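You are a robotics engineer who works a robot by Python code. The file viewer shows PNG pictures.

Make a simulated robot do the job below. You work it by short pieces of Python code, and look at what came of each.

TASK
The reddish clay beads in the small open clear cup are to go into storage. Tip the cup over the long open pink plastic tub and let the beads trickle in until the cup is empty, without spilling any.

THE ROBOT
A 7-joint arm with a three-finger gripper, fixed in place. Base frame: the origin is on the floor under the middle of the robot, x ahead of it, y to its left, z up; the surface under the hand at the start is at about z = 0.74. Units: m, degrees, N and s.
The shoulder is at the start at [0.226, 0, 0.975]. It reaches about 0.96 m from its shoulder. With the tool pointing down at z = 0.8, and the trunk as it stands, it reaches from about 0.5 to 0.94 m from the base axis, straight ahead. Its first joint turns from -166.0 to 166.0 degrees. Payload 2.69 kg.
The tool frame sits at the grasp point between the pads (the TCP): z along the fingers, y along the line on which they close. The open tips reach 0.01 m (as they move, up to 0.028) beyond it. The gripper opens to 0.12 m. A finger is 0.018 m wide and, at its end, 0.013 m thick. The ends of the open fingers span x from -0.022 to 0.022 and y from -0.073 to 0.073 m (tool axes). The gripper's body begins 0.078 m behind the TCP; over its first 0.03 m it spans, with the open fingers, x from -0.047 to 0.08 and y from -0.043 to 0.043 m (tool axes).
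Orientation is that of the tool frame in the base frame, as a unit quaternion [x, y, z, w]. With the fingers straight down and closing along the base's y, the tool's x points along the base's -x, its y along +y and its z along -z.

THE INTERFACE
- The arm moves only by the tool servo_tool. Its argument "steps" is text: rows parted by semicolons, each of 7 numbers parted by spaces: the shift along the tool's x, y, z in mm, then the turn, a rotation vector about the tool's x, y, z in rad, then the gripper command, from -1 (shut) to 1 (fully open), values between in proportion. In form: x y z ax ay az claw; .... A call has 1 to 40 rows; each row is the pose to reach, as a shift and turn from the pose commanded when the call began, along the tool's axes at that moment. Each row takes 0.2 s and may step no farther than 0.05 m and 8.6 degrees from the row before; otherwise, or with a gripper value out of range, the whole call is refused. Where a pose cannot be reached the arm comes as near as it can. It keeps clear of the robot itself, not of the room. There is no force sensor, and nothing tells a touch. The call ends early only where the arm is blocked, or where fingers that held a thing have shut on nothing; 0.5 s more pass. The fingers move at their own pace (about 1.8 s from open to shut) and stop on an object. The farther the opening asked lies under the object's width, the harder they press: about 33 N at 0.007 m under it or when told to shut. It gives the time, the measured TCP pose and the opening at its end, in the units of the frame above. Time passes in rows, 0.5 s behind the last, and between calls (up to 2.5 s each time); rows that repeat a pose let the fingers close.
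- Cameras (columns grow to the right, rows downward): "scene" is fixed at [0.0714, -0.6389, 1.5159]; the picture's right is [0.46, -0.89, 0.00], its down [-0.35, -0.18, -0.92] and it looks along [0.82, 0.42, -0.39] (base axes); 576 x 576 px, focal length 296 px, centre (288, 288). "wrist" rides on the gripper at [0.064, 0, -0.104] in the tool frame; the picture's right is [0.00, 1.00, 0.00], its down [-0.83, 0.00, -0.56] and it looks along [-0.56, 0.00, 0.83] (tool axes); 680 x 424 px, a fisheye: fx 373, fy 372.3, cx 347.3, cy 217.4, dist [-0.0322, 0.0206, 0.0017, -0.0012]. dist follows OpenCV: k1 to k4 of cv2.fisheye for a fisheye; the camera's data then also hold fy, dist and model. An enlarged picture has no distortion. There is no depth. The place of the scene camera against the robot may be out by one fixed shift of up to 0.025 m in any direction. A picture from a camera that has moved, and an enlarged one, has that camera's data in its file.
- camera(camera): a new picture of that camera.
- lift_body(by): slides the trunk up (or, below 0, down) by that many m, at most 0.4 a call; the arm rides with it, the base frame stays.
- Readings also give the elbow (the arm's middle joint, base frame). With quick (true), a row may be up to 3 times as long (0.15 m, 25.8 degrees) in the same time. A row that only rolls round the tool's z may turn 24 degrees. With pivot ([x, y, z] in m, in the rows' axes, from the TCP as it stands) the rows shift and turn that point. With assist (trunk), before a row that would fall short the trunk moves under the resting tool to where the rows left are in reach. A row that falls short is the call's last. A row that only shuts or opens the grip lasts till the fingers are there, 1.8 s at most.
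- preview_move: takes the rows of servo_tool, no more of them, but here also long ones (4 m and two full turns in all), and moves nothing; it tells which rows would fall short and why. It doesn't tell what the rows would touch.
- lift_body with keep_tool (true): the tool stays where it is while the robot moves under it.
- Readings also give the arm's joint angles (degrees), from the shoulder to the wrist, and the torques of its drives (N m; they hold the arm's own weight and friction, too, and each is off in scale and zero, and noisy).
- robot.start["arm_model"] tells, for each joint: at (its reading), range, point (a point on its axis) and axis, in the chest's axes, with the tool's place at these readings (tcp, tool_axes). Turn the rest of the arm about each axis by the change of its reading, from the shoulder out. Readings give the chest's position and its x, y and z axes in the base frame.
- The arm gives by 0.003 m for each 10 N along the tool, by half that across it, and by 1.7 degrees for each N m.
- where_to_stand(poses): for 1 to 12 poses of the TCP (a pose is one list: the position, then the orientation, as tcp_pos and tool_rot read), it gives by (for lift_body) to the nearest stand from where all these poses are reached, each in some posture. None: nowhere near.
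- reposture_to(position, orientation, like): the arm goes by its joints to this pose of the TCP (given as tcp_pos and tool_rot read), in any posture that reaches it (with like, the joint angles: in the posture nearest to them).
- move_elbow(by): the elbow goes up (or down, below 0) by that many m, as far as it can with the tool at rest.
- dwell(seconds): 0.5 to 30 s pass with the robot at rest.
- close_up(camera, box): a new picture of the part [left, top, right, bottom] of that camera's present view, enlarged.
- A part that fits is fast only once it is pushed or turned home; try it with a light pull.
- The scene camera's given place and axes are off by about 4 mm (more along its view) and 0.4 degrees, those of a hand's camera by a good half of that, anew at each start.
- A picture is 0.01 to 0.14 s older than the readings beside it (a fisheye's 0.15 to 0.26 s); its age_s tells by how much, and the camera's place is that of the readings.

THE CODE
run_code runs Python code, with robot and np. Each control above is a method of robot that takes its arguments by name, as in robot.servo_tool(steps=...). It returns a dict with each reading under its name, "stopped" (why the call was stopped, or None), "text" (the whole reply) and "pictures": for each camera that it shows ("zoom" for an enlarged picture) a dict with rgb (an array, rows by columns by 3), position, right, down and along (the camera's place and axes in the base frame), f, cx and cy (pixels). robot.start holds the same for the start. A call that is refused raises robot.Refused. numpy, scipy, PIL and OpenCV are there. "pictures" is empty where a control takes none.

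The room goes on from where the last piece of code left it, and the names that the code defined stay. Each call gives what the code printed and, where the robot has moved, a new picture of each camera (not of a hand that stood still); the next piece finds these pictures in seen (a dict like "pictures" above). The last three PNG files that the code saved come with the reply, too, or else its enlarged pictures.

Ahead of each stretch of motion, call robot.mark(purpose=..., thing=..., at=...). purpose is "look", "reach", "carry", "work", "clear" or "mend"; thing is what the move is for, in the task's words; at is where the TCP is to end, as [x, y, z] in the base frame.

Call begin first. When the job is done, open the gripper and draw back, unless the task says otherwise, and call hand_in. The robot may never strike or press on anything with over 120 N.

Request:
begin()

```text
The code runs in /workdir/runs/start0.
time_s: 0.0
tcp_pos: [0.6181, -0.0833, 1.1031]
tool_rot: [0.0, 1.0, 0.0, -0.001]
width: 0.1198
joint angles: [-44.9, 119.0, 57.9, 94.4, 55.0, 115.2, 113.9]
joint torques: [-0.01, 13.44, -7.22, -3.22, -0.07, 0.05, 0.0]
elbow: [0.4616, 0.1948, 1.1653]
trunk travel left (down, up): [-0.552, 0.061]
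chest position: [0.1265, 0.0003, 0.9749]
chest axes: [[1.0, 0.0, 0.0], [0.0, 1.0, 0.0], [0.0, 0.0, 1.0]]
at 0 s; pictures: scene, wrist
```

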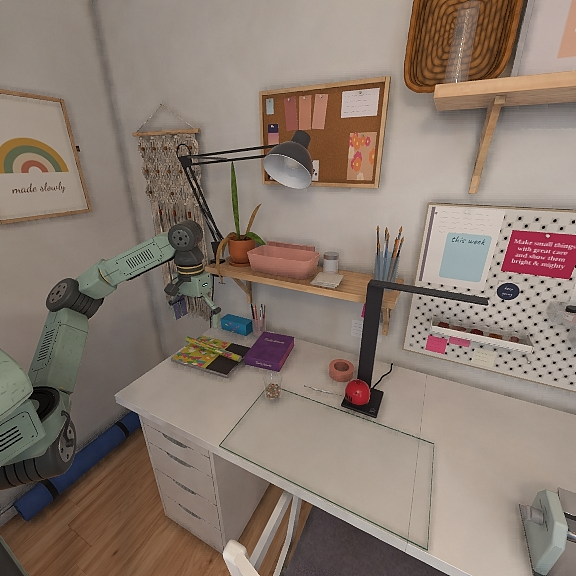

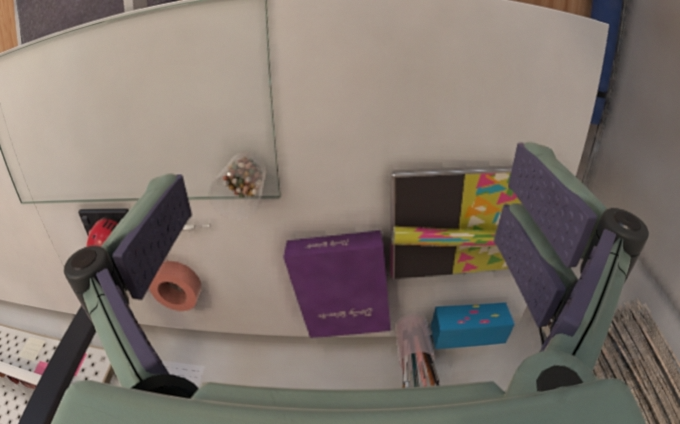

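```python
print(robot.start.keys())
for k,v in robot.start.items():
    if k not in ('pictures',): print(k, v)
for k,p in robot.start['pictures'].items():
    print(k, {a:b for a,b in p.items() if a!='rgb'})
z1=robot.close_up(camera='scene', box=[240,350,310,420])
z2=robot.close_up(camera='scene', box=[210,200,350,340])
z3=robot.close_up(camera='wrist', box=[195,130,295,230])
for z in (z1,z2,z3):
    print(z['text']); print({a:b for a,b in z['pictures']['zoom'].items() if a!='rgb'}, z['pictures']['zoom']['rgb'].shape)
```

```text
dict_keys(['stopped', 'text', 'time_s', 'tcp_pos', 'tool_rot', 'width', 'joint angles', 'joint torques', 'elbow', 'trunk travel left (down, up)', 'chest position', 'chest axes', 'pictures', 'arm_model'])
stopped None
text time_s: 0.0
tcp_pos: [0.6181, -0.0833, 1.1031]
tool_rot: [0.0, 1.0, 0.0, -0.001]
width: 0.1198
joint angles: [-44.9, 119.0, 57.9, 94.4, 55.0, 115.2, 113.9]
joint torques: [-0.01, 13.44, -7.22, -3.22, -0.07, 0.05, 0.0]
elbow: [0.4616, 0.1948, 1.1653]
trunk travel left (down, up): [-0.552, 0.061]
chest position: [0.1265, 0.0003, 0.9749]
chest axes: [[1.0, 0.0, 0.0], [0.0, 1.0, 0.0], [0.0, 0.0, 1.0]]
time_s 0.0
tcp_pos [0.6181, -0.0833, 1.1031]
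tool_rot [0.0, 1.0, 0.0, -0.001]
width 0.1198
joint angles [-44.9, 119.0, 57.9, 94.4, 55.0, 115.2, 113.9]
joint torques [-0.01, 13.44, -7.22, -3.22, -0.07, 0.05, 0.0]
elbow [0.4616, 0.1948, 1.1653]
trunk travel left (down, up) [-0.552, 0.061]
chest position [0.1265, 0.0003, 0.9749]
chest axes [[1.0, 0.0, 0.0], [0.0, 1.0, 0.0], [0.0, 0.0, 1.0]]
arm_model {'at': [-44.86, 118.99, 57.94, 94.41, 54.98, 115.16, 113.92], 'range': [[-164.0, 164.0], [-66.0, 124.0], [-147.0, 147.0], [2.0, 147.0], [-164.0, 164.0], [-115.0, 115.0], [-172.0, 172.0]], 'point': [[0.1, 0.0, 0.1], [0.1, 0.0, 0.0], [0.167, 0.0666, 0.0523], [0.3379, 0.1945, 0.1909], [0.403, 0.1188, 0.2582], [0.4927, -0.0838, 0.3624], [0.4927, -0.0838, 0.2924]], 'axis': [[0.0, 0.0, -1.0], [0.7054, -0.7089, 0.0], [0.62, 0.617, 0.4847], [0.6656, -0.0866, -0.7413], [0.3664, -0.8274, 0.4256], [0.9144, 0.4048, -0.0003], [-0.0001, -0.0006, -1.0]], 'slides': [False, False, False, False, False, False, False], 'tcp': [0.4927, -0.0839, 0.127], 'tool_axes': [[-1.0, 0.0008, 0.0001], [0.0008, 1.0, -0.0006], [-0.0001, -0.0006, -1.0]]}
scene {'position': array([ 0.0714, -0.6389,  1.5159]), 'right': array([ 0.4575, -0.8892,  0.    ]), 'down': array([-0.3511, -0.1806, -0.9188]), 'along': array([ 0.817 ,  0.4203, -0.3948]), 'f': 295.7, 'cx': 288.0, 'cy': 288.0, 'age_s': 0.114}
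wrist {'position': array([ 0.5549, -0.0835,  1.205 ]), 'right': array([-4.1e-03,  1.0e+00, -5.0e-04]), 'down': array([0.8314, 0.0036, 0.5558]), 'along': array([ 0.5558,  0.0018, -0.8314]), 'f': 373.0, 'cx': 347.3, 'cy': 217.4, 'fy': 372.3, 'dist': array([-0.0322,  0.0206,  0.0017, -0.0012]), 'model': 'fisheye', 'age_s': 0.217}
8.23 times; it has an f, cx and cy of its own
{'position': array([ 0.0714, -0.6389,  1.5159]), 'right': array([ 0.4575, -0.8892,  0.    ]), 'down': array([-0.3511, -0.1806, -0.9188]), 'along': array([ 0.817 ,  0.4203, -0.3948]), 'f': 2433.5, 'cx': 395.0, 'cy': -510.2, 'age_s': 0.114} (576, 576, 3)
4.11 times; it has an f, cx and cy of its own
{'position': array([ 0.0714, -0.6389,  1.5159]), 'right': array([ 0.4575, -0.8892,  0.    ]), 'down': array([-0.3511, -0.1806, -0.9188]), 'along': array([ 0.817 ,  0.4203, -0.3948]), 'f': 1216.8, 'cx': 320.9, 'cy': 362.1, 'age_s': 0.114} (576, 576, 3)
6.01 times; it has an f, cx and cy of its own
{'position': array([ 0.5549, -0.0835,  1.205 ]), 'right': array([-4.1e-03,  1.0e+00, -5.0e-04]), 'down': array([0.8314, 0.0036, 0.5558]), 'along': array([ 0.5558,  0.0018, -0.8314]), 'f': 2241.6, 'cx': 996.3, 'cy': 585.7, 'age_s': 0.217} (680, 680, 3)
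at 0 s; pictures: 002_zoom.png, 003_zoom.png, 004_zoom.png
```

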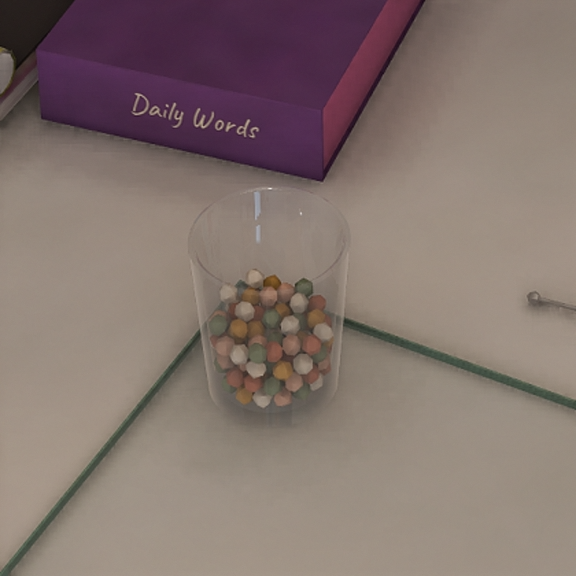

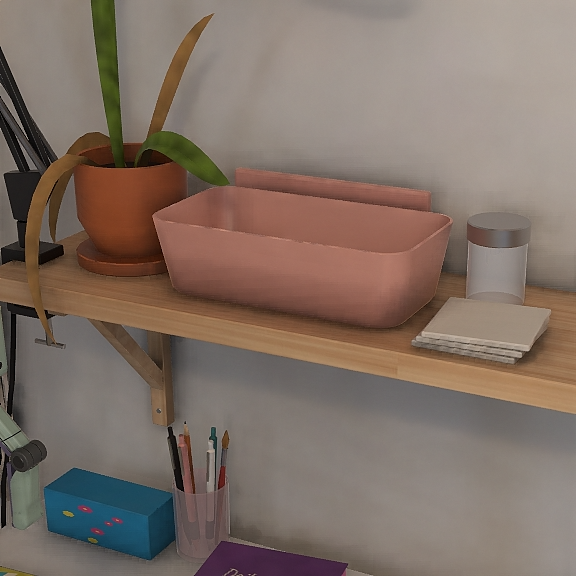

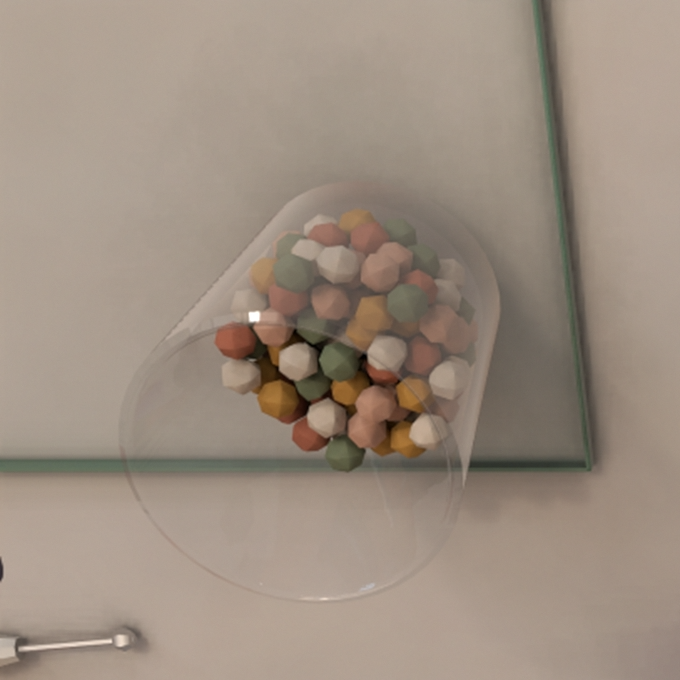

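```python
import cv2
from PIL import Image
from scipy.spatial.transform import Rotation as Rot
def ray(p,u,v):
    if p.get('model')=='fisheye':
        K=np.array([[p['f'],0,p['cx']],[0,p['fy'],p['cy']],[0,0,1.]])
        x,y=cv2.fisheye.undistortPoints(np.array([[[u,v]]],float),K,np.array(p['dist'],float))[0,0]
    else:
        x=(u-p['cx'])/p['f']; y=(v-p['cy'])/p['f']
    d=np.array(p['along'])+x*np.array(p['right'])+y*np.array(p['down'])
    return np.array(p['position'],float), d/np.linalg.norm(d)
def onz(p,u,v,z,sh=np.zeros(3)):
    o,d=ray(p,u,v); o=o+sh; return o+d*(z-o[2])/d[2]
def proj(p,X,sh=np.zeros(3)):
    X=np.atleast_2d(X)-(np.array(p['position'])+sh)
    c=np.stack([X@p['right'],X@p['down'],X@p['along']],1)
    if p.get('model')=='fisheye':
        r=np.hypot(c[:,0],c[:,1]); th=np.arctan2(r,c[:,2]); k=p['dist']
        td=th*(1+k[0]*th**2+k[1]*th**4+k[2]*th**6+k[3]*th**8)
        return np.stack([p['cx']+p['f']*td*c[:,0]/r,p['cy']+p['fy']*td*c[:,1]/r],1)
    return np.stack([p['cx']+p['f']*c[:,0]/c[:,2],p['cy']+p['f']*c[:,1]/c[:,2]],1)
def tri(rs):
    A=np.zeros((3,3));b=np.zeros(3)
    for o,d in rs:
        M=np.eye(3)-np.outer(d,d);A+=M;b+=M@o
    X=np.linalg.solve(A,b)
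    return X,[np.linalg.norm(np.cross(X-o,d)) for o,d in rs]
Z={}
def zoom(name,cam,box):
    z=robot.close_up(camera=cam,box=box)['pictures']['zoom']; Z[name]=z; return z
Z['s_cup']=z1['pictures']['zoom'];Z['s_shelf']=z2['pictures']['zoom'];Z['w_cup']=z3['pictures']['zoom']
S0=robot.start['pictures']['scene'];W0=robot.start['pictures']['wrist']
zoom('s_desk','scene',[160,280,320,440])
zoom('w_desk','wrist',[260,160,530,400])
zoom('s_tub','scene',[235,215,331,311])
np.set_printoptions(precision=4,suppress=True)
for k in ('s_desk','w_desk','s_tub'): print(Z[k]['rgb'].shape)
```

```text
(576, 576, 3)
(680, 680, 3)
(576, 576, 3)
at 0 s; pictures: 005_zoom.png, 006_zoom.png, 007_zoom.png
```

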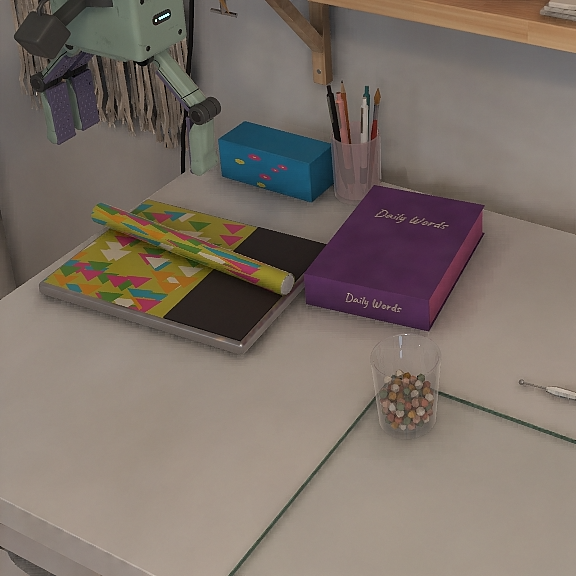

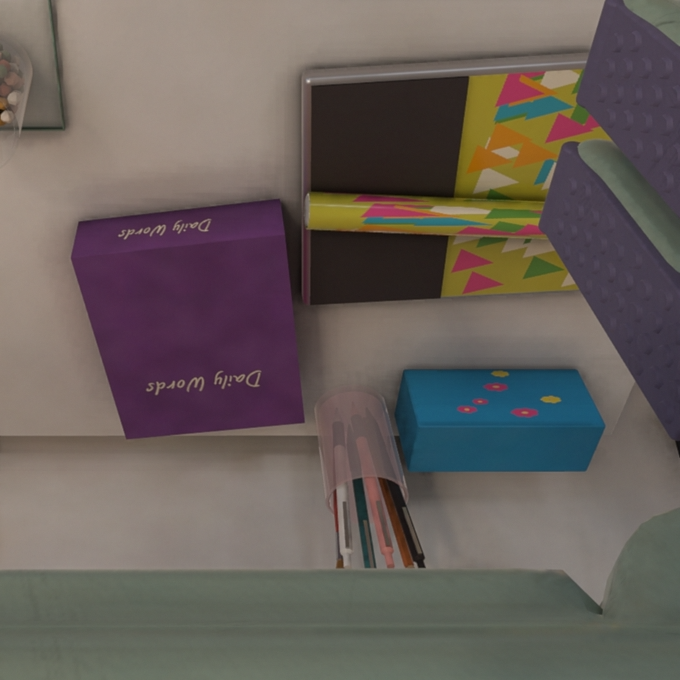

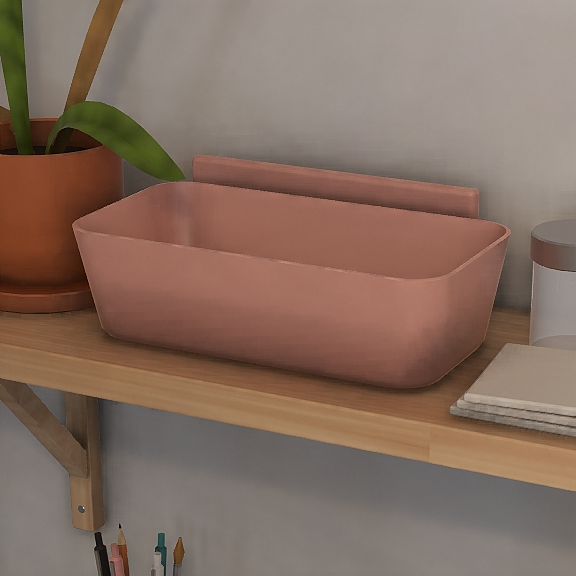

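```python
pairs=[(('s_cup',323,109),('w_desk',72,259)),(('s_cup',322,180),('w_desk',79,222)),(('s_cup',39,49),('w_desk',285,236)),(('s_cup',42,119),('w_desk',281,200)),
(('s_desk',484,204),('w_desk',125,438)),(('s_desk',375,185),('w_desk',304,422)),(('s_desk',218,139),('w_desk',604,424)),(('s_desk',310,165),('w_desk',415,426)),(('s_desk',331,144),('w_desk',409,471)),(('s_desk',245,122),('w_desk',587,470)),(('s_cup',534,298),('w_cup',123,638))]
for a,b in pairs:
    print(tri([ray(Z[a[0]],*a[1:]),ray(Z[b[0]],*b[1:])]), onz(Z[b[0]],*b[1:],0.74))
zoom('s_grip','scene',[150,240,246,336])
zoom('s_front','scene',[100,360,260,520])
zoom('w_front','wrist',[200,0,400,200])
```

```text
(array([ 0.903 , -0.1742,  0.7877]), [np.float64(0.0029264669982537635), np.float64(0.0029264669982541473)]) [ 0.9469 -0.1859  0.74  ]
(array([ 0.9014, -0.1745,  0.7474]), [np.float64(0.003515721126556022), np.float64(0.0035157211265562263)]) [ 0.9114 -0.1774  0.74  ]
(array([ 0.8776, -0.03  ,  0.7917]), [np.float64(0.0043993063293564436), np.float64(0.004399306329356301)]) [ 0.9238 -0.0247  0.74  ]
(array([ 0.8786, -0.0289,  0.7487]), [np.float64(0.005064818216429261), np.float64(0.005064818216429235)]) [ 0.8907 -0.0295  0.74  ]
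(array([ 1.0881, -0.1483,  0.7944]), [np.float64(9.667386439972683e-05), np.float64(9.667386440004475e-05)]) [ 1.1588 -0.1569  0.74  ]
(array([ 1.063 , -0.0061,  0.7967]), [np.float64(0.0012480314879527508), np.float64(0.0012480314879528085)]) [1.1358 0.0047 0.74  ]
(array([1.0079, 0.1961, 0.8403]), [np.float64(0.0023436179054637032), np.float64(0.0023436179054638485)]) [1.1373 0.2742 0.74  ]
(array([1.0336, 0.0713, 0.822 ]), [np.float64(0.0024851735921999204), np.float64(0.0024851735921998883)]) [1.1408 0.1049 0.74  ]
(array([1.0837, 0.0732, 0.8257]), [np.float64(0.001312839593820552), np.float64(0.0013128395938201004)]) [1.206 0.109 0.74 ]
(array([1.0744, 0.2057, 0.8306]), [np.float64(0.001664803146467313), np.float64(0.0016648031464668788)]) [1.2037 0.2768 0.74  ]
(array([ 0.8741, -0.2988,  0.7469]), [np.float64(0.003209182749033203), np.float64(0.00320918274903282)]) [ 0.8827 -0.3038  0.74  ]
at 0 s; pictures: 008_zoom.png, 009_zoom.png, 010_zoom.png
```

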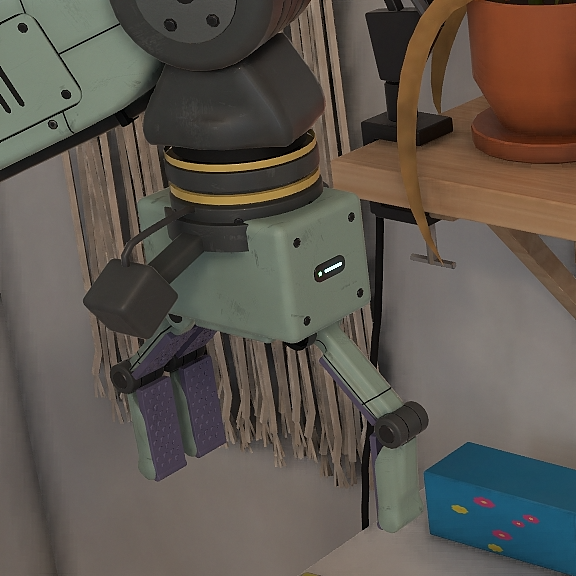

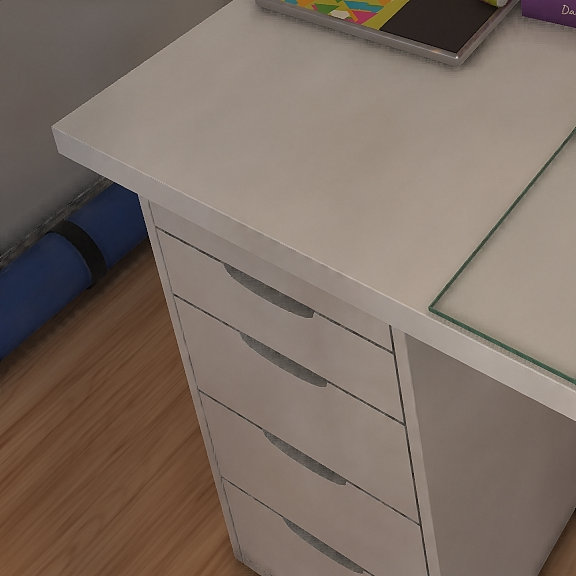

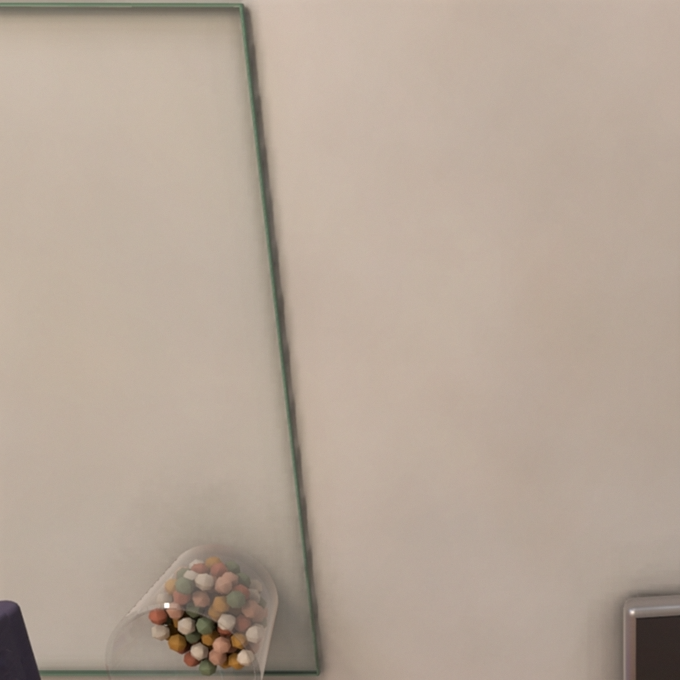

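```python
Z['W0']=W0;Z['S0']=S0
pairs+= [(('s_front',429,308),('w_front',243,5)),(('s_front',52,126),('W0',608,24))]
from scipy.optimize import least_squares
tcp0=np.array(robot.start['tcp_pos'])
print(proj(Z['s_grip'],[tcp0+[0,-0.066,-0.01],tcp0+[-.022,0.06,-0.01],tcp0+[.022,0.06,-0.01],tcp0+[-.009,-0.073,-0.01],tcp0+[.009,-0.073,-0.01]]))
def res(s,pr=False):
    r=[]
    for a,b in pairs:
        o,d=ray(Z[a[0]],*a[1:]);o2,d2=ray(Z[b[0]],*b[1:]);o=o+s
        n=np.cross(d,d2);n/=np.linalg.norm(n);r.append((o-o2)@n)
        if pr: print(tri([(o,d),(o2,d2)])[0],r[-1])
    for X,uv in ((tcp0+[-.022,0.06,-0.01],(158,481)),(tcp0+[.022,0.06,-0.01],(225,445)),(tcp0+[0,-0.070,-0.01],(405,523))):
        o,d=ray(Z['s_grip'],*uv); o=o+s; e=np.cross(X-o,d); r+=list(e)
        if pr: print(e)
    return np.array(r)
sol=least_squares(res,np.zeros(3),loss='soft_l1',f_scale=0.003);print(sol.x);res(sol.x,True)
```

```text
[[426.8265 522.1165]
 [189.6378 481.3089]
 [255.5363 442.712 ]
 [426.3427 534.7989]
 [451.2525 516.7793]]
[ 0.0251  0.007  -0.015 ]
[ 0.9089 -0.176   0.7855] -0.0005166026074697833
[ 0.9067 -0.1762  0.7462] -0.00013471714863144067
[ 0.8883 -0.0302  0.7845] 0.00047639191359984026
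[ 0.8878 -0.0297  0.7432] 0.0010177126310773202
[ 1.0957 -0.1492  0.7901] -0.002428122300716803
[ 1.0789 -0.0041  0.7862] -0.0010198346208331577
[1.0503 0.2206 0.8097] -0.0004475191821008779
[1.057  0.0782 0.8058] 0.0011291367922567606
[1.1079 0.08   0.8099] 0.000270293746693321
[1.1185 0.2296 0.8008] 0.0004008253532837278
[ 0.8764 -0.2995  0.7493] -0.0003851535551251591
[ 0.5424 -0.1794  0.7475] -0.00036714122009915
[0.5359 0.2814 0.7428] 0.000866458881924199
[-0.0008  0.     -0.0009]
[-0.0016  0.0016  0.0003]
[ 0.0008 -0.0003  0.0007]
at 0 s; pictures: none, as the robot has not moved
```

```python
SH=sol.x
def shf(n): return SH if n[0] in 'sS' else np.zeros(3)
def circ(c,r,n=720):
    t=np.linspace(0,2*np.pi,n); return np.array(c)+r*np.stack([np.cos(t),np.sin(t),0*t],1)
rim={'s_cup':[(189,240),(270,187),(350,237),(270,291),(215,202),(330,204),(205,271)],'w_cup':[(120,435),(320,602),(464,485),(255,318),(170,340),(200,565),(420,565),(400,375)]}
def r2(q):
    r=[]
    for n,pts in rim.items():
        P=proj(Z[n],circ(q[:3],q[3],4000),shf(n))
        for p in pts: r.append(np.min(np.linalg.norm(P-p,axis=1)))
    return r
s2=least_squares(r2,[0.78,-0.23,0.83,0.035],x_scale=0.001,diff_step=1e-4);print(s2.x,s2.fun)
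base={'s_cup':[(209,390),(270,430),(337,392),(225,414),(320,414)],'w_cup':[(355,181),(500,300),(290,202),(440,205),(485,250)]}
def r3(q):
    r=[]
    for n,pts in base.items():
        P=proj(Z[n],circ([s2.x[0],s2.x[1],q[0]],q[1],4000),shf(n))
        for p in pts: r.append(np.min(np.linalg.norm(P-p,axis=1)))
    return r
s3=least_squares(r3,[0.748,0.03],x_scale=0.001,diff_step=1e-4);print(s3.x,s3.fun)
def overlay(n,curves,fn,p=None,sh=None):
    p=p or Z[n]; im=p['rgb'].copy(); sh=shf(n) if sh is None else sh
    for c in curves:
        P=proj(p,c,sh); cv2.polylines(im,[np.round(P*8).astype(np.int32)],False,(0,255,0),1,cv2.LINE_AA,3)
    Image.fromarray(im).save(fn)
cv=[circ(s2.x[:3],s2.x[3]),circ([s2.x[0],s2.x[1],s3.x[0]],s3.x[1])]
overlay('s_cup',cv,'a.png');overlay('w_cup',cv,'b.png')
# desk back edge
for u,v in ((0,436),(120,436),(310,435)): print('desk back',onz(Z['w_desk'],u,v,0.742))
for u,v in ((490,211),(575,236)): print('desk back',onz(Z['s_desk'],u,v,0.742,SH))
Image.fromarray(zoom('s_wide','scene',[170,110,430,370])['rgb']).save('c.png')
```

```text
[ 0.7812 -0.2218  0.8247  0.0327] [0.9804 1.893  0.6085 1.871  0.3888 1.7128 1.1616 1.0287 0.5226 6.1475
 1.4275 2.2142 0.6329 1.9706 4.1354]
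[0.7486 0.0272] [0.3209 0.844  1.183  0.635  0.7847 0.8151 0.8146 0.7023 0.6204 0.2424]
desk back [ 1.154  -0.2697  0.742 ]
desk back [ 1.1534 -0.161   0.742 ]
desk back [1.1512 0.011  0.742 ]
desk back [ 1.1543 -0.1301  0.742 ]
desk back [ 1.1519 -0.2485  0.742 ]
at 0 s; pictures: a.png, b.png, c.png
```

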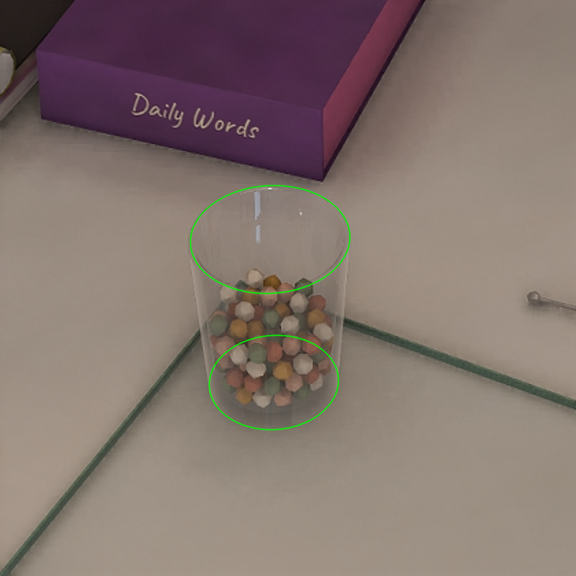

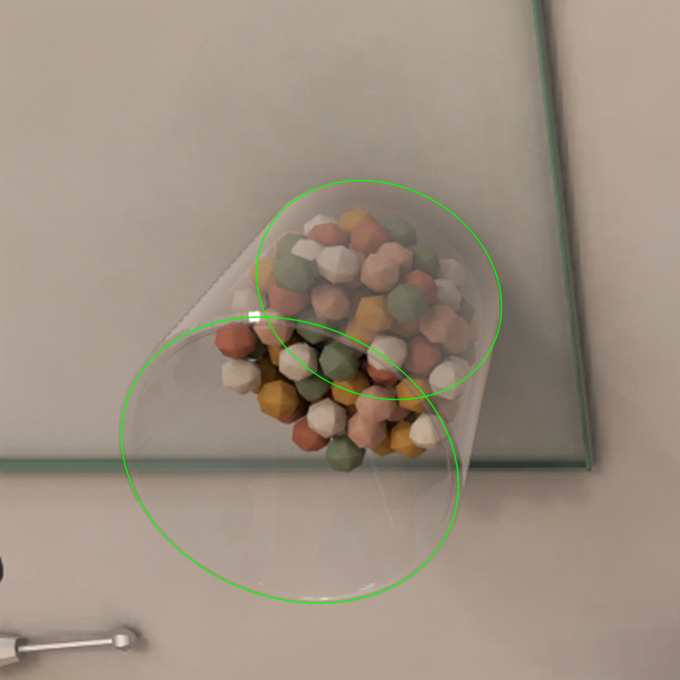

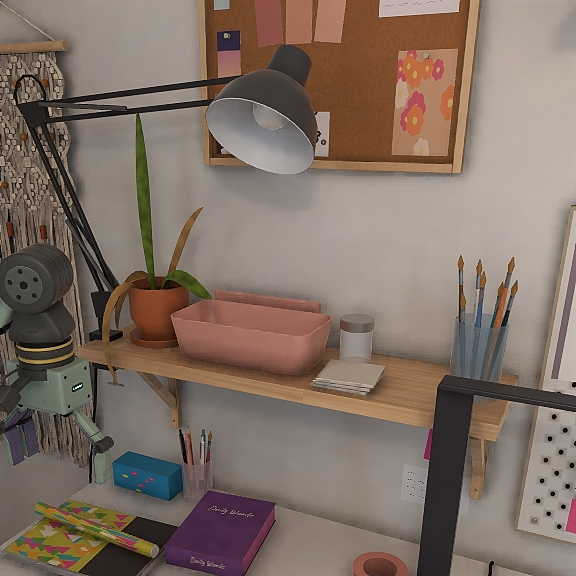

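```python
zoom('w_wall','wrist',[60,290,230,424]);zoom('s_wall','scene',[335,275,435,375]);zoom('s_lamp','scene',[320,260,500,440])
```

```text
at 0 s; pictures: 012_zoom.png, 013_zoom.png, 014_zoom.png
```

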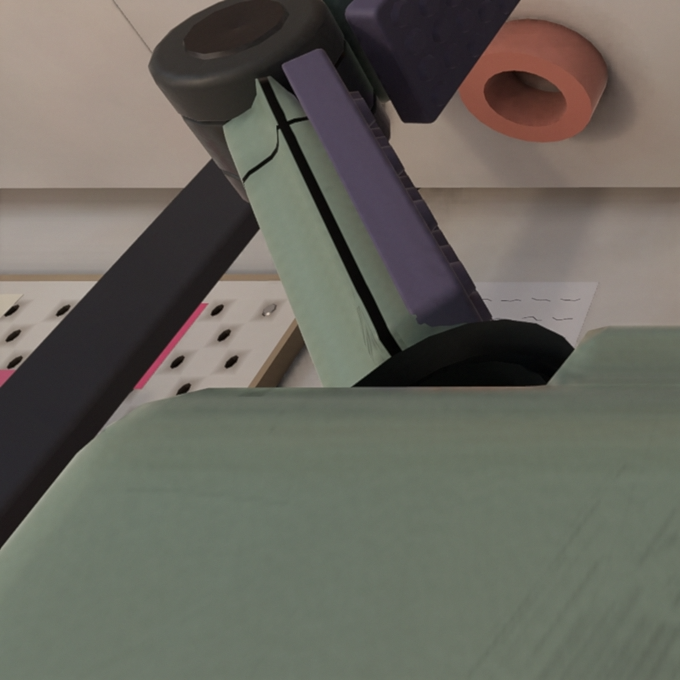

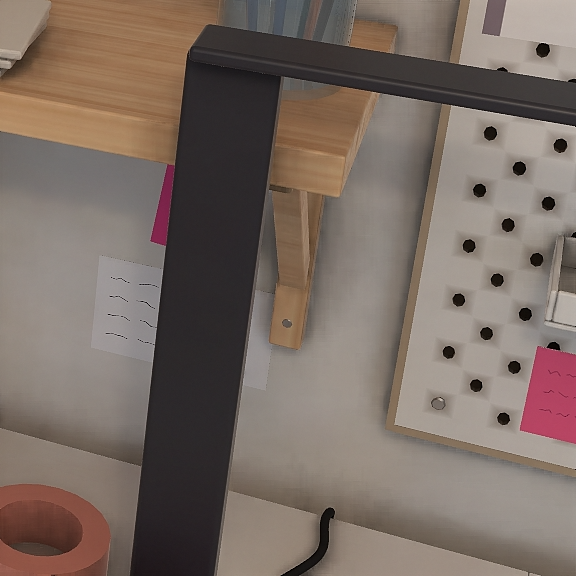

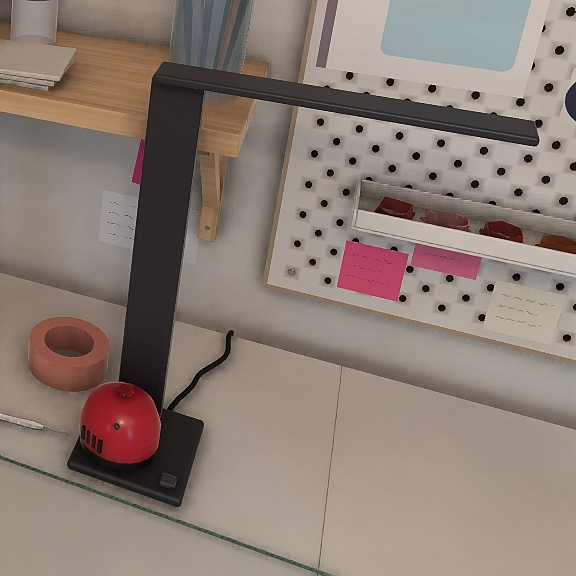

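```python
def R_(n,u,v):
    o,d=ray(Z[n],u,v);return o+shf(n),d
def onx(n,u,v,x):
    o,d=R_(n,u,v);return o+d*(x-o[0])/d[0]
def onZ(n,u,v,z):
    o,d=R_(n,u,v);return o+d*(z-o[2])/d[2]
print('paper',tri([R_('s_wall',92,347),R_('w_wall',598,282)]))
print('screw',tri([R_('s_wall',438,404),R_('w_wall',269,310)]))
WX=tri([R_('s_wall',92,347),R_('w_wall',598,282)])[0][0]
c=onx('s_wall',398,25,WX);print('shelf back right top',c);SZ=c[2]
print('shelf front right top',onZ('s_wall',346,155,SZ), 'front edge',onZ('s_tub',0,343,SZ),onZ('s_tub',575,457,SZ),'left',onZ('s_grip',331,162,SZ))
print('shelf back',onZ('s_tub',510,311,SZ), onZ('s_shelf',570,293,SZ))
print('tub bottom',[onZ('s_tub',u,v,SZ) for u,v in ((108,336),(250,365),(400,389),(440,381),(484,342))])
print('LED lamp base',[onZ('s_lamp',u,v,0.755) for u,v in ((68,462),(180,497),(205,420))])
for x in (0.95,0.98,1.0): print(x,onx('s_lamp',163,65,x),onx('s_lamp',537,130,x))
```

```text
paper (array([ 1.1894, -0.3744,  0.8103]), [np.float64(0.0008215167884168062), np.float64(0.000821516788416754)])
screw (array([ 1.1712, -0.6142,  0.8456]), [np.float64(0.0005179449566732043), np.float64(0.0005179449566737845)])
shelf back right top [ 1.1894 -0.5488  1.1015]
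shelf front right top [ 0.9773 -0.5499  1.1015] front edge [0.9675 0.049  1.1015] [ 0.9645 -0.3461  1.1015] left [0.9614 0.1947 1.1015]
shelf back [ 1.1786 -0.2229  1.1015] [ 1.1811 -0.3423  1.1015]
tub bottom [array([ 1.0108, -0.0062,  1.1015]), array([ 1.0069, -0.1154,  1.1015]), array([ 1.0129, -0.2166,  1.1015]), array([ 1.0363, -0.2329,  1.1015]), array([ 1.1134, -0.2305,  1.1015])]
LED lamp base [array([ 0.8472, -0.4454,  0.755 ]), array([ 0.8538, -0.559 ,  0.755 ]), array([ 0.9752, -0.5606,  0.755 ])]
0.95 [ 0.95   -0.4748  1.1692] [ 0.95   -0.7764  1.1675]
0.98 [ 0.98   -0.4693  1.1575] [ 0.98   -0.7815  1.1558]
1.0 [ 1.     -0.4656  1.1497] [ 1.     -0.7849  1.1479]
at 0 s; pictures: none, as the robot has not moved
```

```python
rimpts=[(73,224),(85,232),(250,256),(400,279),(430,280),(460,267),(508,235),(505,226),(480,220),(340,201),(195,182),(170,182),(150,187),(80,218)]
for z in (1.17,1.18,1.19):
    print(z);print(np.array([onZ('s_tub',u,v,z)[:2] for u,v in rimpts]).T)
print('lamp clamp',onZ('s_wide',105,338,SZ))
for x in (0.8,0.9,1.0,1.05): print(x,'shade bottom',onx('s_wide',285,175,x),'shade left',onx('s_wide',206,115,x),'right',onx('s_wide',317,145,x),'elbow',onx('s_wide',33,112,x))
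print('pot',onZ('s_shelf',125,276,SZ),onZ('s_shelf',77,258,SZ))
for x in (1.0,1.05,1.1): print('leaf tip',onx('s_tub',186,180,x))
print('jar',onZ('s_shelf',495,310,SZ))
am=robot.start['arm_model']
AT=np.radians(am['at']);PT=np.array(am['point']);AX=np.array(am['axis']);AX/=np.linalg.norm(AX,axis=1)[:,None];RNG=np.radians(am['range'])
CH=np.array(robot.start['chest position'])
def fk(q,ch=CH,full=False):
    R=np.eye(3);t=np.zeros(3);pts=[]
    for i in range(7):
        pts.append(R@PT[i]+t+ch)
        Ri=Rot.from_rotvec(AX[i]*(q[i]-AT[i])).as_matrix()
        t=t+R@(PT[i]-Ri@PT[i]);R=R@Ri
    p=R@np.array(am['tcp'])+t+ch;Rt=R@np.array(am['tool_axes']).T
    return (p,Rt,np.array(pts)) if full else (p,Rt)
print(fk(AT,full=True));print(fk(np.zeros(7),full=True))
zoom('s_shade','scene',[170,110,330,270]);zoom('s_arm','scene',[0,210,280,490]);
```

```text
1.17
[[ 1.0241  1.0125  1.0162  1.0173  1.0237  1.0552  1.1314  1.1495  1.155
   1.1539  1.1512  1.143   1.1251  1.0379]
 [ 0.0262  0.0089 -0.1113 -0.2132 -0.2299 -0.2359 -0.237  -0.2278 -0.2079
  -0.1049  0.009   0.0248  0.0303  0.03  ]]
1.18
[[ 0.996   0.9848  0.9884  0.9895  0.9957  1.0263  1.1002  1.1177  1.123
   1.122   1.1193  1.1114  1.094   1.0094]
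 [ 0.0063 -0.0105 -0.1271 -0.2259 -0.2421 -0.2479 -0.249  -0.24   -0.2207
  -0.1208 -0.0104  0.0049  0.0102  0.01  ]]
1.19
[[ 0.968   0.9571  0.9606  0.9616  0.9677  0.9973  1.0689  1.0859  1.091
   1.09    1.0874  1.0798  1.0629  0.981 ]
 [-0.0136 -0.0299 -0.1428 -0.2386 -0.2542 -0.2599 -0.2609 -0.2522 -0.2335
  -0.1367 -0.0298 -0.0149 -0.0098 -0.01  ]]
lamp clamp [1.0295 0.1874 1.1015]
0.8 shade bottom [ 0.8    -0.3     1.4363] shade left [ 0.8    -0.1979  1.4985] right [ 0.8    -0.3379  1.4687] elbow [0.8    0.071  1.5018]
0.9 shade bottom [ 0.9    -0.2528  1.4271] shade left [ 0.9    -0.1362  1.4981] right [ 0.9    -0.2961  1.4642] elbow [0.9    0.1709 1.5019]
1.0 shade bottom [ 1.     -0.2056  1.4179] shade left [ 1.     -0.0745  1.4978] right [ 1.     -0.2543  1.4596] elbow [1.     0.2708 1.5021]
1.05 shade bottom [ 1.05   -0.182   1.4134] shade left [ 1.05   -0.0437  1.4976] right [ 1.05   -0.2334  1.4573] elbow [1.05   0.3207 1.5021]
pot [1.0267 0.0658 1.1015] [1.0504 0.1435 1.1015]
leaf tip [ 1.     -0.0765  1.2179]
leaf tip [ 1.05   -0.0458  1.2022]
leaf tip [ 1.1    -0.015   1.1866]
jar [ 1.1047 -0.294   1.1015]
(array([ 0.6192, -0.0836,  1.1019]), array([[-1.    ,  0.0008, -0.0001],
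       [ 0.0008,  1.    , -0.0006],
       [ 0.0001, -0.0006, -1.    ]]), array([[ 0.2265,  0.0003,  1.0749],
       [ 0.2265,  0.0003,  0.9749],
       [ 0.2935,  0.0669,  1.0272],
       [ 0.4644,  0.1948,  1.1658],
       [ 0.5295,  0.1191,  1.2331],
       [ 0.6192, -0.0835,  1.3373],
       [ 0.6192, -0.0835,  1.2673]]))
(array([0.2267, 0.0003, 0.0195]), array([[-1.    ,  0.0002,  0.0002],
       [ 0.0002,  1.    , -0.    ],
       [-0.0002, -0.    , -1.    ]]), array([[0.2265, 0.0003, 1.0749],
       [0.2265, 0.0003, 0.9749],
       [0.2265, 0.0003, 0.8669],
       [0.2618, 0.0003, 0.6149],
       [0.2266, 0.0003, 0.4997],
       [0.2266, 0.0003, 0.2549],
       [0.2267, 0.0003, 0.1849]]))
at 0 s; pictures: 015_zoom.png, 016_zoom.png
```

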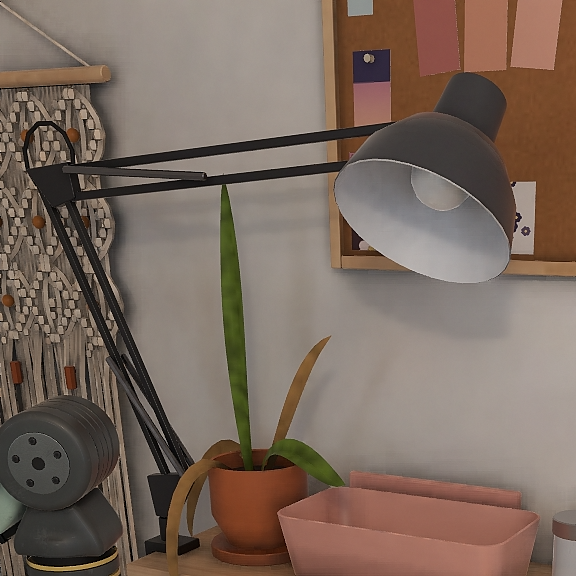

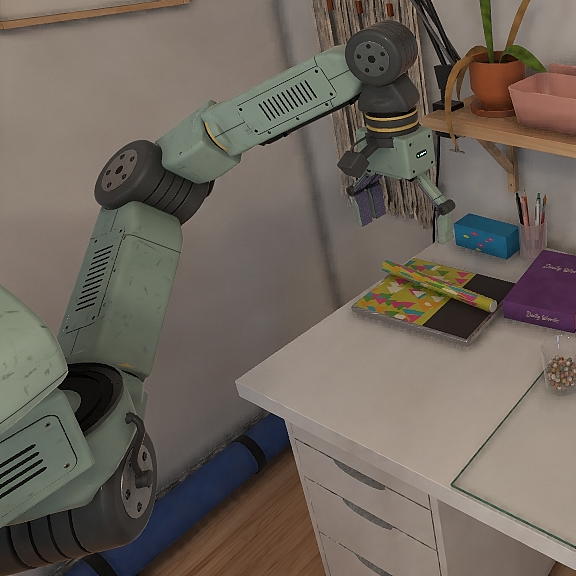

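```python
CUP=np.array([0.7812,-0.2218,0.788])
P=18.
def Rg(yaw,p=P):
    B=np.array([[0,0,1.],[0,-1,0],[1,0,0]]).T
    return Rot.from_euler('z',yaw,degrees=True).as_matrix()@Rot.from_euler('y',p,degrees=True).as_matrix()@B
def Rpour(th,psi,dirn=0):
    return Rot.from_euler('z',dirn,degrees=True).as_matrix()@Rot.from_euler('x',-th,degrees=True).as_matrix()@Rg(psi-dirn)
def ik(p,R,q0,ch=CH,w=0.01):
    def f(q):
        pp,RR=fk(q,ch); return np.r_[pp-p,0.3*Rot.from_matrix(RR@R.T).as_rotvec(),w*0.3*(q-q0)]
    s=least_squares(f,np.clip(q0,RNG[:,0]+1e-3,RNG[:,1]-1e-3),bounds=(RNG[:,0],RNG[:,1]))
    return s.x,np.linalg.norm(s.fun[:6])
def rows(poses,p0,R0):
    out=[]
    for p,R,g in poses:
        d=R0.T@(p-p0)*1000; rv=Rot.from_matrix(R0.T@R).as_rotvec()
        out.append(' '.join(['%.2f'%v for v in d]+['%.5f'%v for v in rv]+['%.3f'%g]))
    return '; '.join(out)
def steps(poses,p0,R0):
    a=[];pp,RR=p0,R0
    for p,R,g in poses:
        a.append((np.linalg.norm(p-pp),np.degrees(Rot.from_matrix(RR.T@R).magnitude())));pp,RR=p,R
    return np.array(a).max(0)
def ease(n,a=0.2):
    t=(np.arange(n)+.5)/n; v=np.minimum(1,np.minimum(t,1-t)/a); return np.cumsum(v)/v.sum()
cp=np.array(robot.start['tcp_pos']);cR=Rot.from_quat(robot.start['tool_rot']).as_matrix()
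YAW=-18
RG=Rg(YAW); fw=np.array([np.cos(np.radians(YAW)),np.sin(np.radians(YAW)),0])
PRE=CUP-0.055*fw+[0,0,0.06]
def reach_path(n=30):
    out=[]
    for s in ease(n,0.15):
        R=Rg(YAW*s,90+(P-90)*s)@Rot.from_euler('z',180*(1-s),degrees=True).as_matrix()
        mid=np.array([0.66,-0.17,0.93])
        p=(1-s)**2*cp+2*s*(1-s)*mid+s*s*PRE
        out.append((p,R,1))
    return out
path=reach_path();print(steps(path,cp,cR))
q=AT.copy()
for i,(p,R,g) in enumerate(path+[(CUP,RG,1)]):
    q,e=ik(p,R,q)
    if i%3==0 or i>27: print(i,p,np.degrees(q).round(0),round(e,4),fk(q,full=True)[2][[3,5]].round(2).tolist())
qg=q.copy()
print(robot.preview_move(steps=rows(path+[(CUP,RG,1)],cp,cR))['text'])
pp=[[*CUP,*Rot.from_matrix(RG).as_quat()]]+[[1.06,-0.165,1.25,*Rot.from_matrix(Rpour(t,ps)).as_quat()] for t,ps in ((30,-10),(60,-5),(90,0),(125,12))]
print(robot.where_to_stand(poses=[[float(v) for v in x] for x in pp])['text'])
```

```text
[0.0148 7.3438]
0 [ 0.6185 -0.0841  1.1016] [-45. 119.  58.  95.  55. 115. 113.] 0.0 [[0.46, 0.2, 1.17], [0.62, -0.08, 1.34]]
3 [ 0.6241 -0.0951  1.0795] [-47. 120.  59. 100.  58. 108. 102.] 0.0 [[0.46, 0.2, 1.17], [0.6, -0.09, 1.31]]
6 [ 0.6347 -0.1139  1.0416] [-50. 121.  62. 109.  63.  97.  80.] 0.0 [[0.44, 0.21, 1.17], [0.58, -0.11, 1.27]]
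9 [ 0.6461 -0.1313  1.0062] [-52. 122.  66. 118.  71.  85.  56.] 0.0 [[0.43, 0.21, 1.18], [0.56, -0.12, 1.22]]
12 [ 0.6582 -0.1472  0.9733] [-53. 123.  70. 125.  81.  76.  30.] 0.0 [[0.43, 0.21, 1.18], [0.54, -0.13, 1.18]]
15 [ 0.6711 -0.1617  0.9429] [-51. 123.  75. 131.  95.  70.   1.] 0.0 [[0.44, 0.21, 1.18], [0.53, -0.14, 1.13]]
18 [ 0.6848 -0.1748  0.9151] [-48. 118.  81. 136. 114.  70. -29.] 0.0 [[0.46, 0.21, 1.15], [0.52, -0.14, 1.07]]
21 [ 0.6991 -0.1864  0.8897] [-45. 108.  88. 139. 133.  74. -53.] 0.0 [[0.49, 0.22, 1.09], [0.51, -0.14, 1.02]]
24 [ 0.7142 -0.1966  0.8669] [-44.  96.  93. 139. 154.  78. -72.] 0.0 [[0.51, 0.22, 1.01], [0.51, -0.14, 0.97]]
27 [ 0.7265 -0.2036  0.8509] [ -35.  119.  112.  138.  164.   69. -119.] 0.0046 [[0.51, 0.16, 1.14], [0.51, -0.14, 0.93]]
28 [ 0.7283 -0.2045  0.8487] [ -32.  124.  116.  138.  164.   68. -126.] 0.0093 [[0.5, 0.13, 1.16], [0.52, -0.14, 0.93]]
29 [ 0.7289 -0.2048  0.848 ] [ -31.  124.  116.  138.  164.   69. -127.] 0.0109 [[0.51, 0.13, 1.16], [0.52, -0.14, 0.93]]
30 [ 0.7812 -0.2218  0.788 ] [ -15.  124.  133.  125.  164.   65. -137.] 0.0275 [[0.53, 0.05, 1.16], [0.57, -0.18, 0.88]]
would fall short: row 28, 29, 30, 31 (row 28: joint 2, 5 at its end (1 is at the shoulder); short by 0.003 m and 2.0 degrees; another posture of the arm reaches the last pose; with assist the robot looks for a place from which the rows are in reach)
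by: None
at 0 s; pictures: scene, wrist
```

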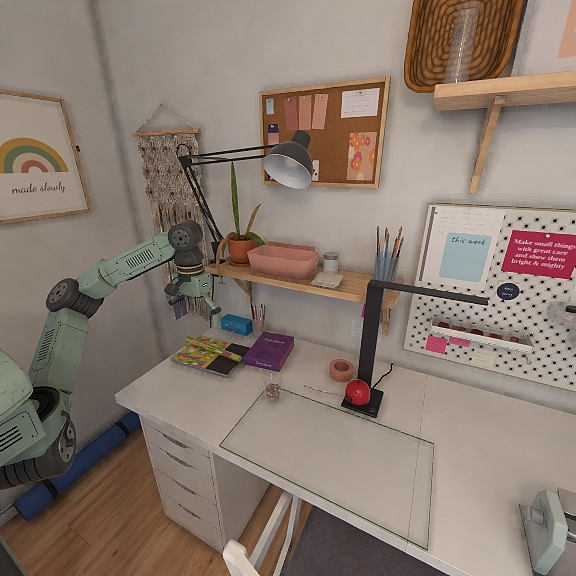

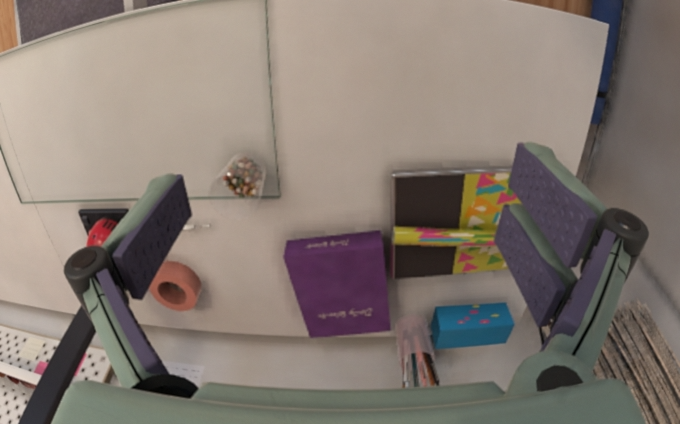

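```python
for x in pp: print(np.round(x,3),robot.where_to_stand(poses=[[float(v) for v in x]])['text'])
rs=np.random.RandomState(0)
def sols(p,R,ch=CH,n=60):
    out=[]
    for i in range(n):
        q,e=ik(p,R,rs.uniform(RNG[:,0],RNG[:,1]),ch,w=0.001)
        if e<5e-4: out.append(q)
    return sorted(out,key=lambda q:(q[5]>0,q[2]))
for q in sols(CUP,RG): print(np.degrees(q).round(0),fk(q,full=True)[2][3].round(2))
```

```text
[ 0.781 -0.222  0.788  0.799 -0.127  0.581  0.092] by: 0.0
[ 1.06  -0.165  1.25   0.765  0.083  0.584  0.258] by: None
[ 1.06  -0.165  1.25   0.687  0.263  0.526  0.426] by: 0.0
[ 1.06  -0.165  1.25   0.572  0.416  0.416  0.572] by: 0.0
[ 1.06  -0.165  1.25   0.426  0.558  0.195  0.685] by: 0.0
[  63.  124. -138.  126.   -5.  -59.  -35.] [ 0.39 -0.27  1.15]
[  77.  108. -120.  126.   -2.  -57.  -60.] [ 0.33 -0.33  1.07]
[  79.  104. -118.  126.   -2.  -57.  -64.] [ 0.32 -0.34  1.05]
[  90.   33.  -79.  126.    6.  -61. -151.] [ 0.26 -0.2   0.68]
[  83.   22.  -67.  126.    7.  -62. -163.] [ 0.28 -0.14  0.65]
[  71.   16.  -52.  126.    7.  -63. -172.] [ 0.29 -0.1   0.63]
[  71.   16.  -52.  126.    7.  -63. -172.] [ 0.29 -0.1   0.63]
[  71.   16.  -52.  126.    7.  -63. -172.] [ 0.29 -0.1   0.63]
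[  71.   16.  -52.  126.    7.  -63. -172.] [ 0.29 -0.1   0.63]
[  71.   16.  -52.  126.    7.  -63. -172.] [ 0.29 -0.1   0.63]
[  8.  11.  18. 126.   6. -64. 172.] [ 0.32 -0.02  0.63]
[  8.  11.  18. 126.   6. -64. 172.] [ 0.32 -0.02  0.63]
[  8.  11.  18. 126.   6. -64. 172.] [ 0.32 -0.02  0.63]
[  8.  11.  18. 126.   6. -64. 172.] [ 0.32 -0.02  0.63]
[  8.  11.  18. 126.   6. -64. 172.] [ 0.32 -0.02  0.63]
[-13.  13.  40. 126.   6. -65. 167.] [0.34 0.   0.63]
[-39.  27.  73. 126.   5. -67. 149.] [0.38 0.08 0.66]
[-42.  33.  79. 126.   4. -67. 142.] [0.4  0.11 0.68]
[ -89.  -66.   83.  126.    3.  -58. -112.] [ 0.25 -0.33  0.82]
[ -89.  -66.   83.  126.    3.  -58. -112.] [ 0.25 -0.33  0.82]
[-44.  40.  84. 126.   4. -68. 134.] [0.42 0.14 0.7 ]
[-44.  45.  87. 126.   3. -68. 129.] [0.43 0.15 0.72]
[ -87.  -50.   90.  126.    5.  -59. -132.] [ 0.25 -0.28  0.74]
[ -87.  -48.   91.  126.    5.  -59. -134.] [ 0.25 -0.27  0.73]
[-44.  53.  92. 126.   2. -68. 120.] [0.46 0.18 0.76]
[ -88.  -45.   93.  126.    6.  -59. -137.] [ 0.25 -0.26  0.72]
[-42.  71. 100. 126.   0. -69. 101.] [0.5  0.2  0.85]
[-39.  85. 106. 126.  -2. -69.  86.] [0.53 0.2  0.93]
[-26. 112. 124. 126.  -5. -67.  53.] [0.55 0.12 1.09]
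at 0 s; pictures: scene, wrist
```

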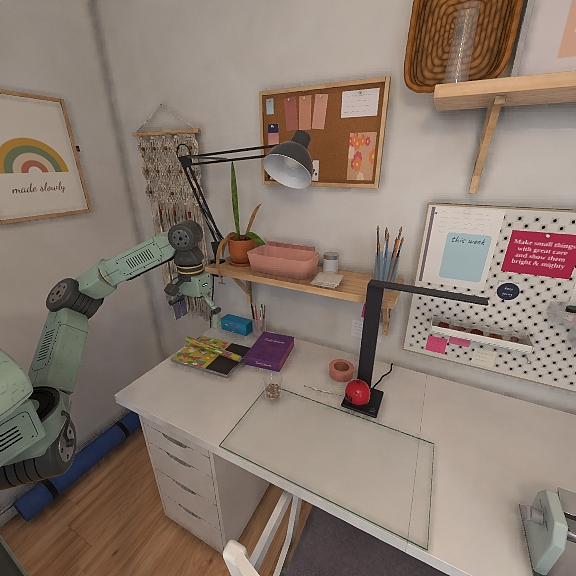

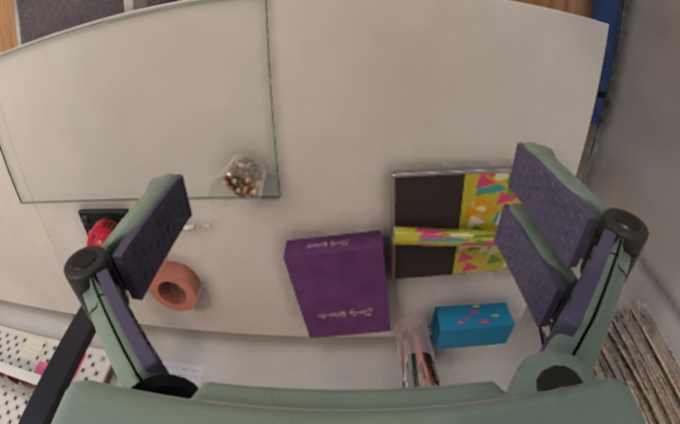

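```python
YAW=-15
RG=Rg(YAW); fw=np.array([np.cos(np.radians(YAW)),np.sin(np.radians(YAW)),0])
PRE=CUP-0.062*fw+[0,0,0.05]
qpre,e=ik(PRE,RG,np.radians([-38,100,108,135,-4,-72,70]),w=0.001);print(np.degrees(qpre),e)
def jpath(b,ss): return [AT+(qpre-AT)*s+b*4*s*(1-s) for s in ss]
ss=np.linspace(0,1,21)
def cost(b):
    Q=jpath(b,ss);F=[fk(q) for q in Q];r=[]
    for i in range(20):
        r+=list((F[i+1][0]-F[i][0])*4)+list(Q[i+1]-Q[i])
    r+=list(10*np.maximum(0,np.array(Q)[2:]-(RNG[:,1]-0.08)).ravel())
    return np.array(r)
b=least_squares(cost,np.zeros(7)).x;print(np.degrees(b))
Q=jpath(b,ease(32,0.15))
off=cp-fk(AT)[0]
path=[(fk(q)[0]+off*(1-s),fk(q)[1],1) for q,s in zip(Q,ease(32,0.15))]
path=[(p,Rot.from_matrix(R).as_matrix(),g) for p,R,g in path]
path[-1]=(PRE,RG,1)
print(steps(path,cp,cR))
q=AT.copy()
for i,(p,R,g) in enumerate(path+[(CUP,RG,1)]):
    q,e=ik(p,R,q)
    if i%2==0 or i>29: print(i,p,R[:,2].round(2),np.degrees(q).round(0),round(e,4),fk(q,full=True)[2][[3,5]].round(2).tolist())
print(robot.preview_move(steps=rows(path+[(CUP,RG,1)],cp,cR))['text'])
```

```text
[-37.5326 102.0409 107.4114 138.3463 -10.4308 -79.1586  71.765 ] 1.0602736924460778e-07
[-18.0555   1.5102   8.1735   1.524   -0.8537   3.6979  -0.0003]
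[0.0209 7.3054]
0 [ 0.6188 -0.0841  1.1008] [-0.   -0.01 -1.  ] [-45. 119.  58.  95.  55. 115. 113.] 0.0 [[0.46, 0.2, 1.16], [0.62, -0.08, 1.34]]
2 [ 0.6237 -0.0912  1.0825] [-0.02 -0.07 -1.  ] [-46. 116.  59.  96.  54. 111. 111.] 0.0 [[0.47, 0.2, 1.15], [0.63, -0.07, 1.32]]
4 [ 0.632  -0.1069  1.0491] [-0.05 -0.21 -0.98] [-47. 111.  60.  99.  54. 104. 105.] 0.0 [[0.48, 0.22, 1.12], [0.64, -0.06, 1.28]]
6 [ 0.6408 -0.1285  1.0163] [-0.07 -0.38 -0.92] [-48. 105.  62. 103.  54.  94.  98.] 0.0 [[0.48, 0.24, 1.08], [0.66, -0.04, 1.23]]
8 [ 0.6505 -0.1518  0.9921] [-0.06 -0.54 -0.84] [-50.  99.  64. 106.  55.  84.  91.] 0.0 [[0.48, 0.25, 1.05], [0.66, -0.02, 1.19]]
10 [ 0.6629 -0.1747  0.9761] [-0.01 -0.69 -0.73] [-52.  93.  66. 110.  57.  73.  83.] 0.0 [[0.47, 0.26, 1.01], [0.67, -0.01, 1.15]]
12 [ 0.6787 -0.1949  0.9664] [ 0.07 -0.8  -0.6 ] [-53.  89.  69. 113.  61.  61.  74.] 0.0 [[0.47, 0.27, 0.98], [0.66, -0.01, 1.11]]
14 [ 0.6975 -0.2105  0.96  ] [ 0.18 -0.86 -0.47] [-55.  85.  72. 116.  66.  49.  63.] 0.0 [[0.46, 0.28, 0.96], [0.66, -0.01, 1.07]]
16 [ 0.7178 -0.2207  0.9538] [ 0.31 -0.88 -0.36] [-57.  85.  77. 120.  75.  35.  48.] 0.0 [[0.45, 0.28, 0.95], [0.64, -0.01, 1.04]]
18 [ 0.737  -0.2254  0.945 ] [ 0.45 -0.85 -0.27] [-57.  83.  81. 123.  97.  27.  20.] 0.0001 [[0.45, 0.28, 0.94], [0.63, -0.02, 1.01]]
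20 [ 0.7524 -0.2257  0.9315] [ 0.58 -0.78 -0.21] [-54.  70.  78. 126. 124.  36.  -4.] 0.0 [[0.45, 0.26, 0.86], [0.61, -0.04, 0.98]]
22 [ 0.7611 -0.2229  0.913 ] [ 0.7  -0.68 -0.2 ] [-52.  58.  76. 129. 142.  47. -18.] 0.0 [[0.45, 0.22, 0.79], [0.6, -0.06, 0.96]]
24 [ 0.761  -0.2184  0.8904] [ 0.8  -0.56 -0.21] [-49.  50.  76. 132. 157.  57. -28.] 0.0 [[0.44, 0.19, 0.75], [0.57, -0.09, 0.94]]
26 [ 0.7505 -0.2131  0.8663] [ 0.87 -0.43 -0.25] [-48.  52.  79. 134. 164.  66. -41.] 0.0159 [[0.44, 0.19, 0.76], [0.55, -0.1, 0.94]]
28 [ 0.7337 -0.2085  0.8473] [ 0.91 -0.31 -0.29] [ -31.  124.  116.  137.  164.   68. -127.] 0.0173 [[0.51, 0.13, 1.16], [0.52, -0.15, 0.93]]
30 [ 0.7228 -0.2061  0.839 ] [ 0.92 -0.25 -0.31] [ -27.  124.  119.  138.  164.   73. -131.] 0.0066 [[0.51, 0.11, 1.16], [0.51, -0.15, 0.92]]
31 [ 0.7213 -0.2058  0.838 ] [ 0.92 -0.25 -0.31] [ -27.  124.  120.  138.  164.   74. -131.] 0.0052 [[0.52, 0.11, 1.16], [0.5, -0.15, 0.91]]
32 [ 0.7812 -0.2218  0.788 ] [ 0.92 -0.25 -0.31] [ -12.  124.  135.  125.  164.   68. -140.] 0.0171 [[0.54, 0.04, 1.16], [0.56, -0.18, 0.87]]
every row is in reach
at 0 s; pictures: scene, wrist
```

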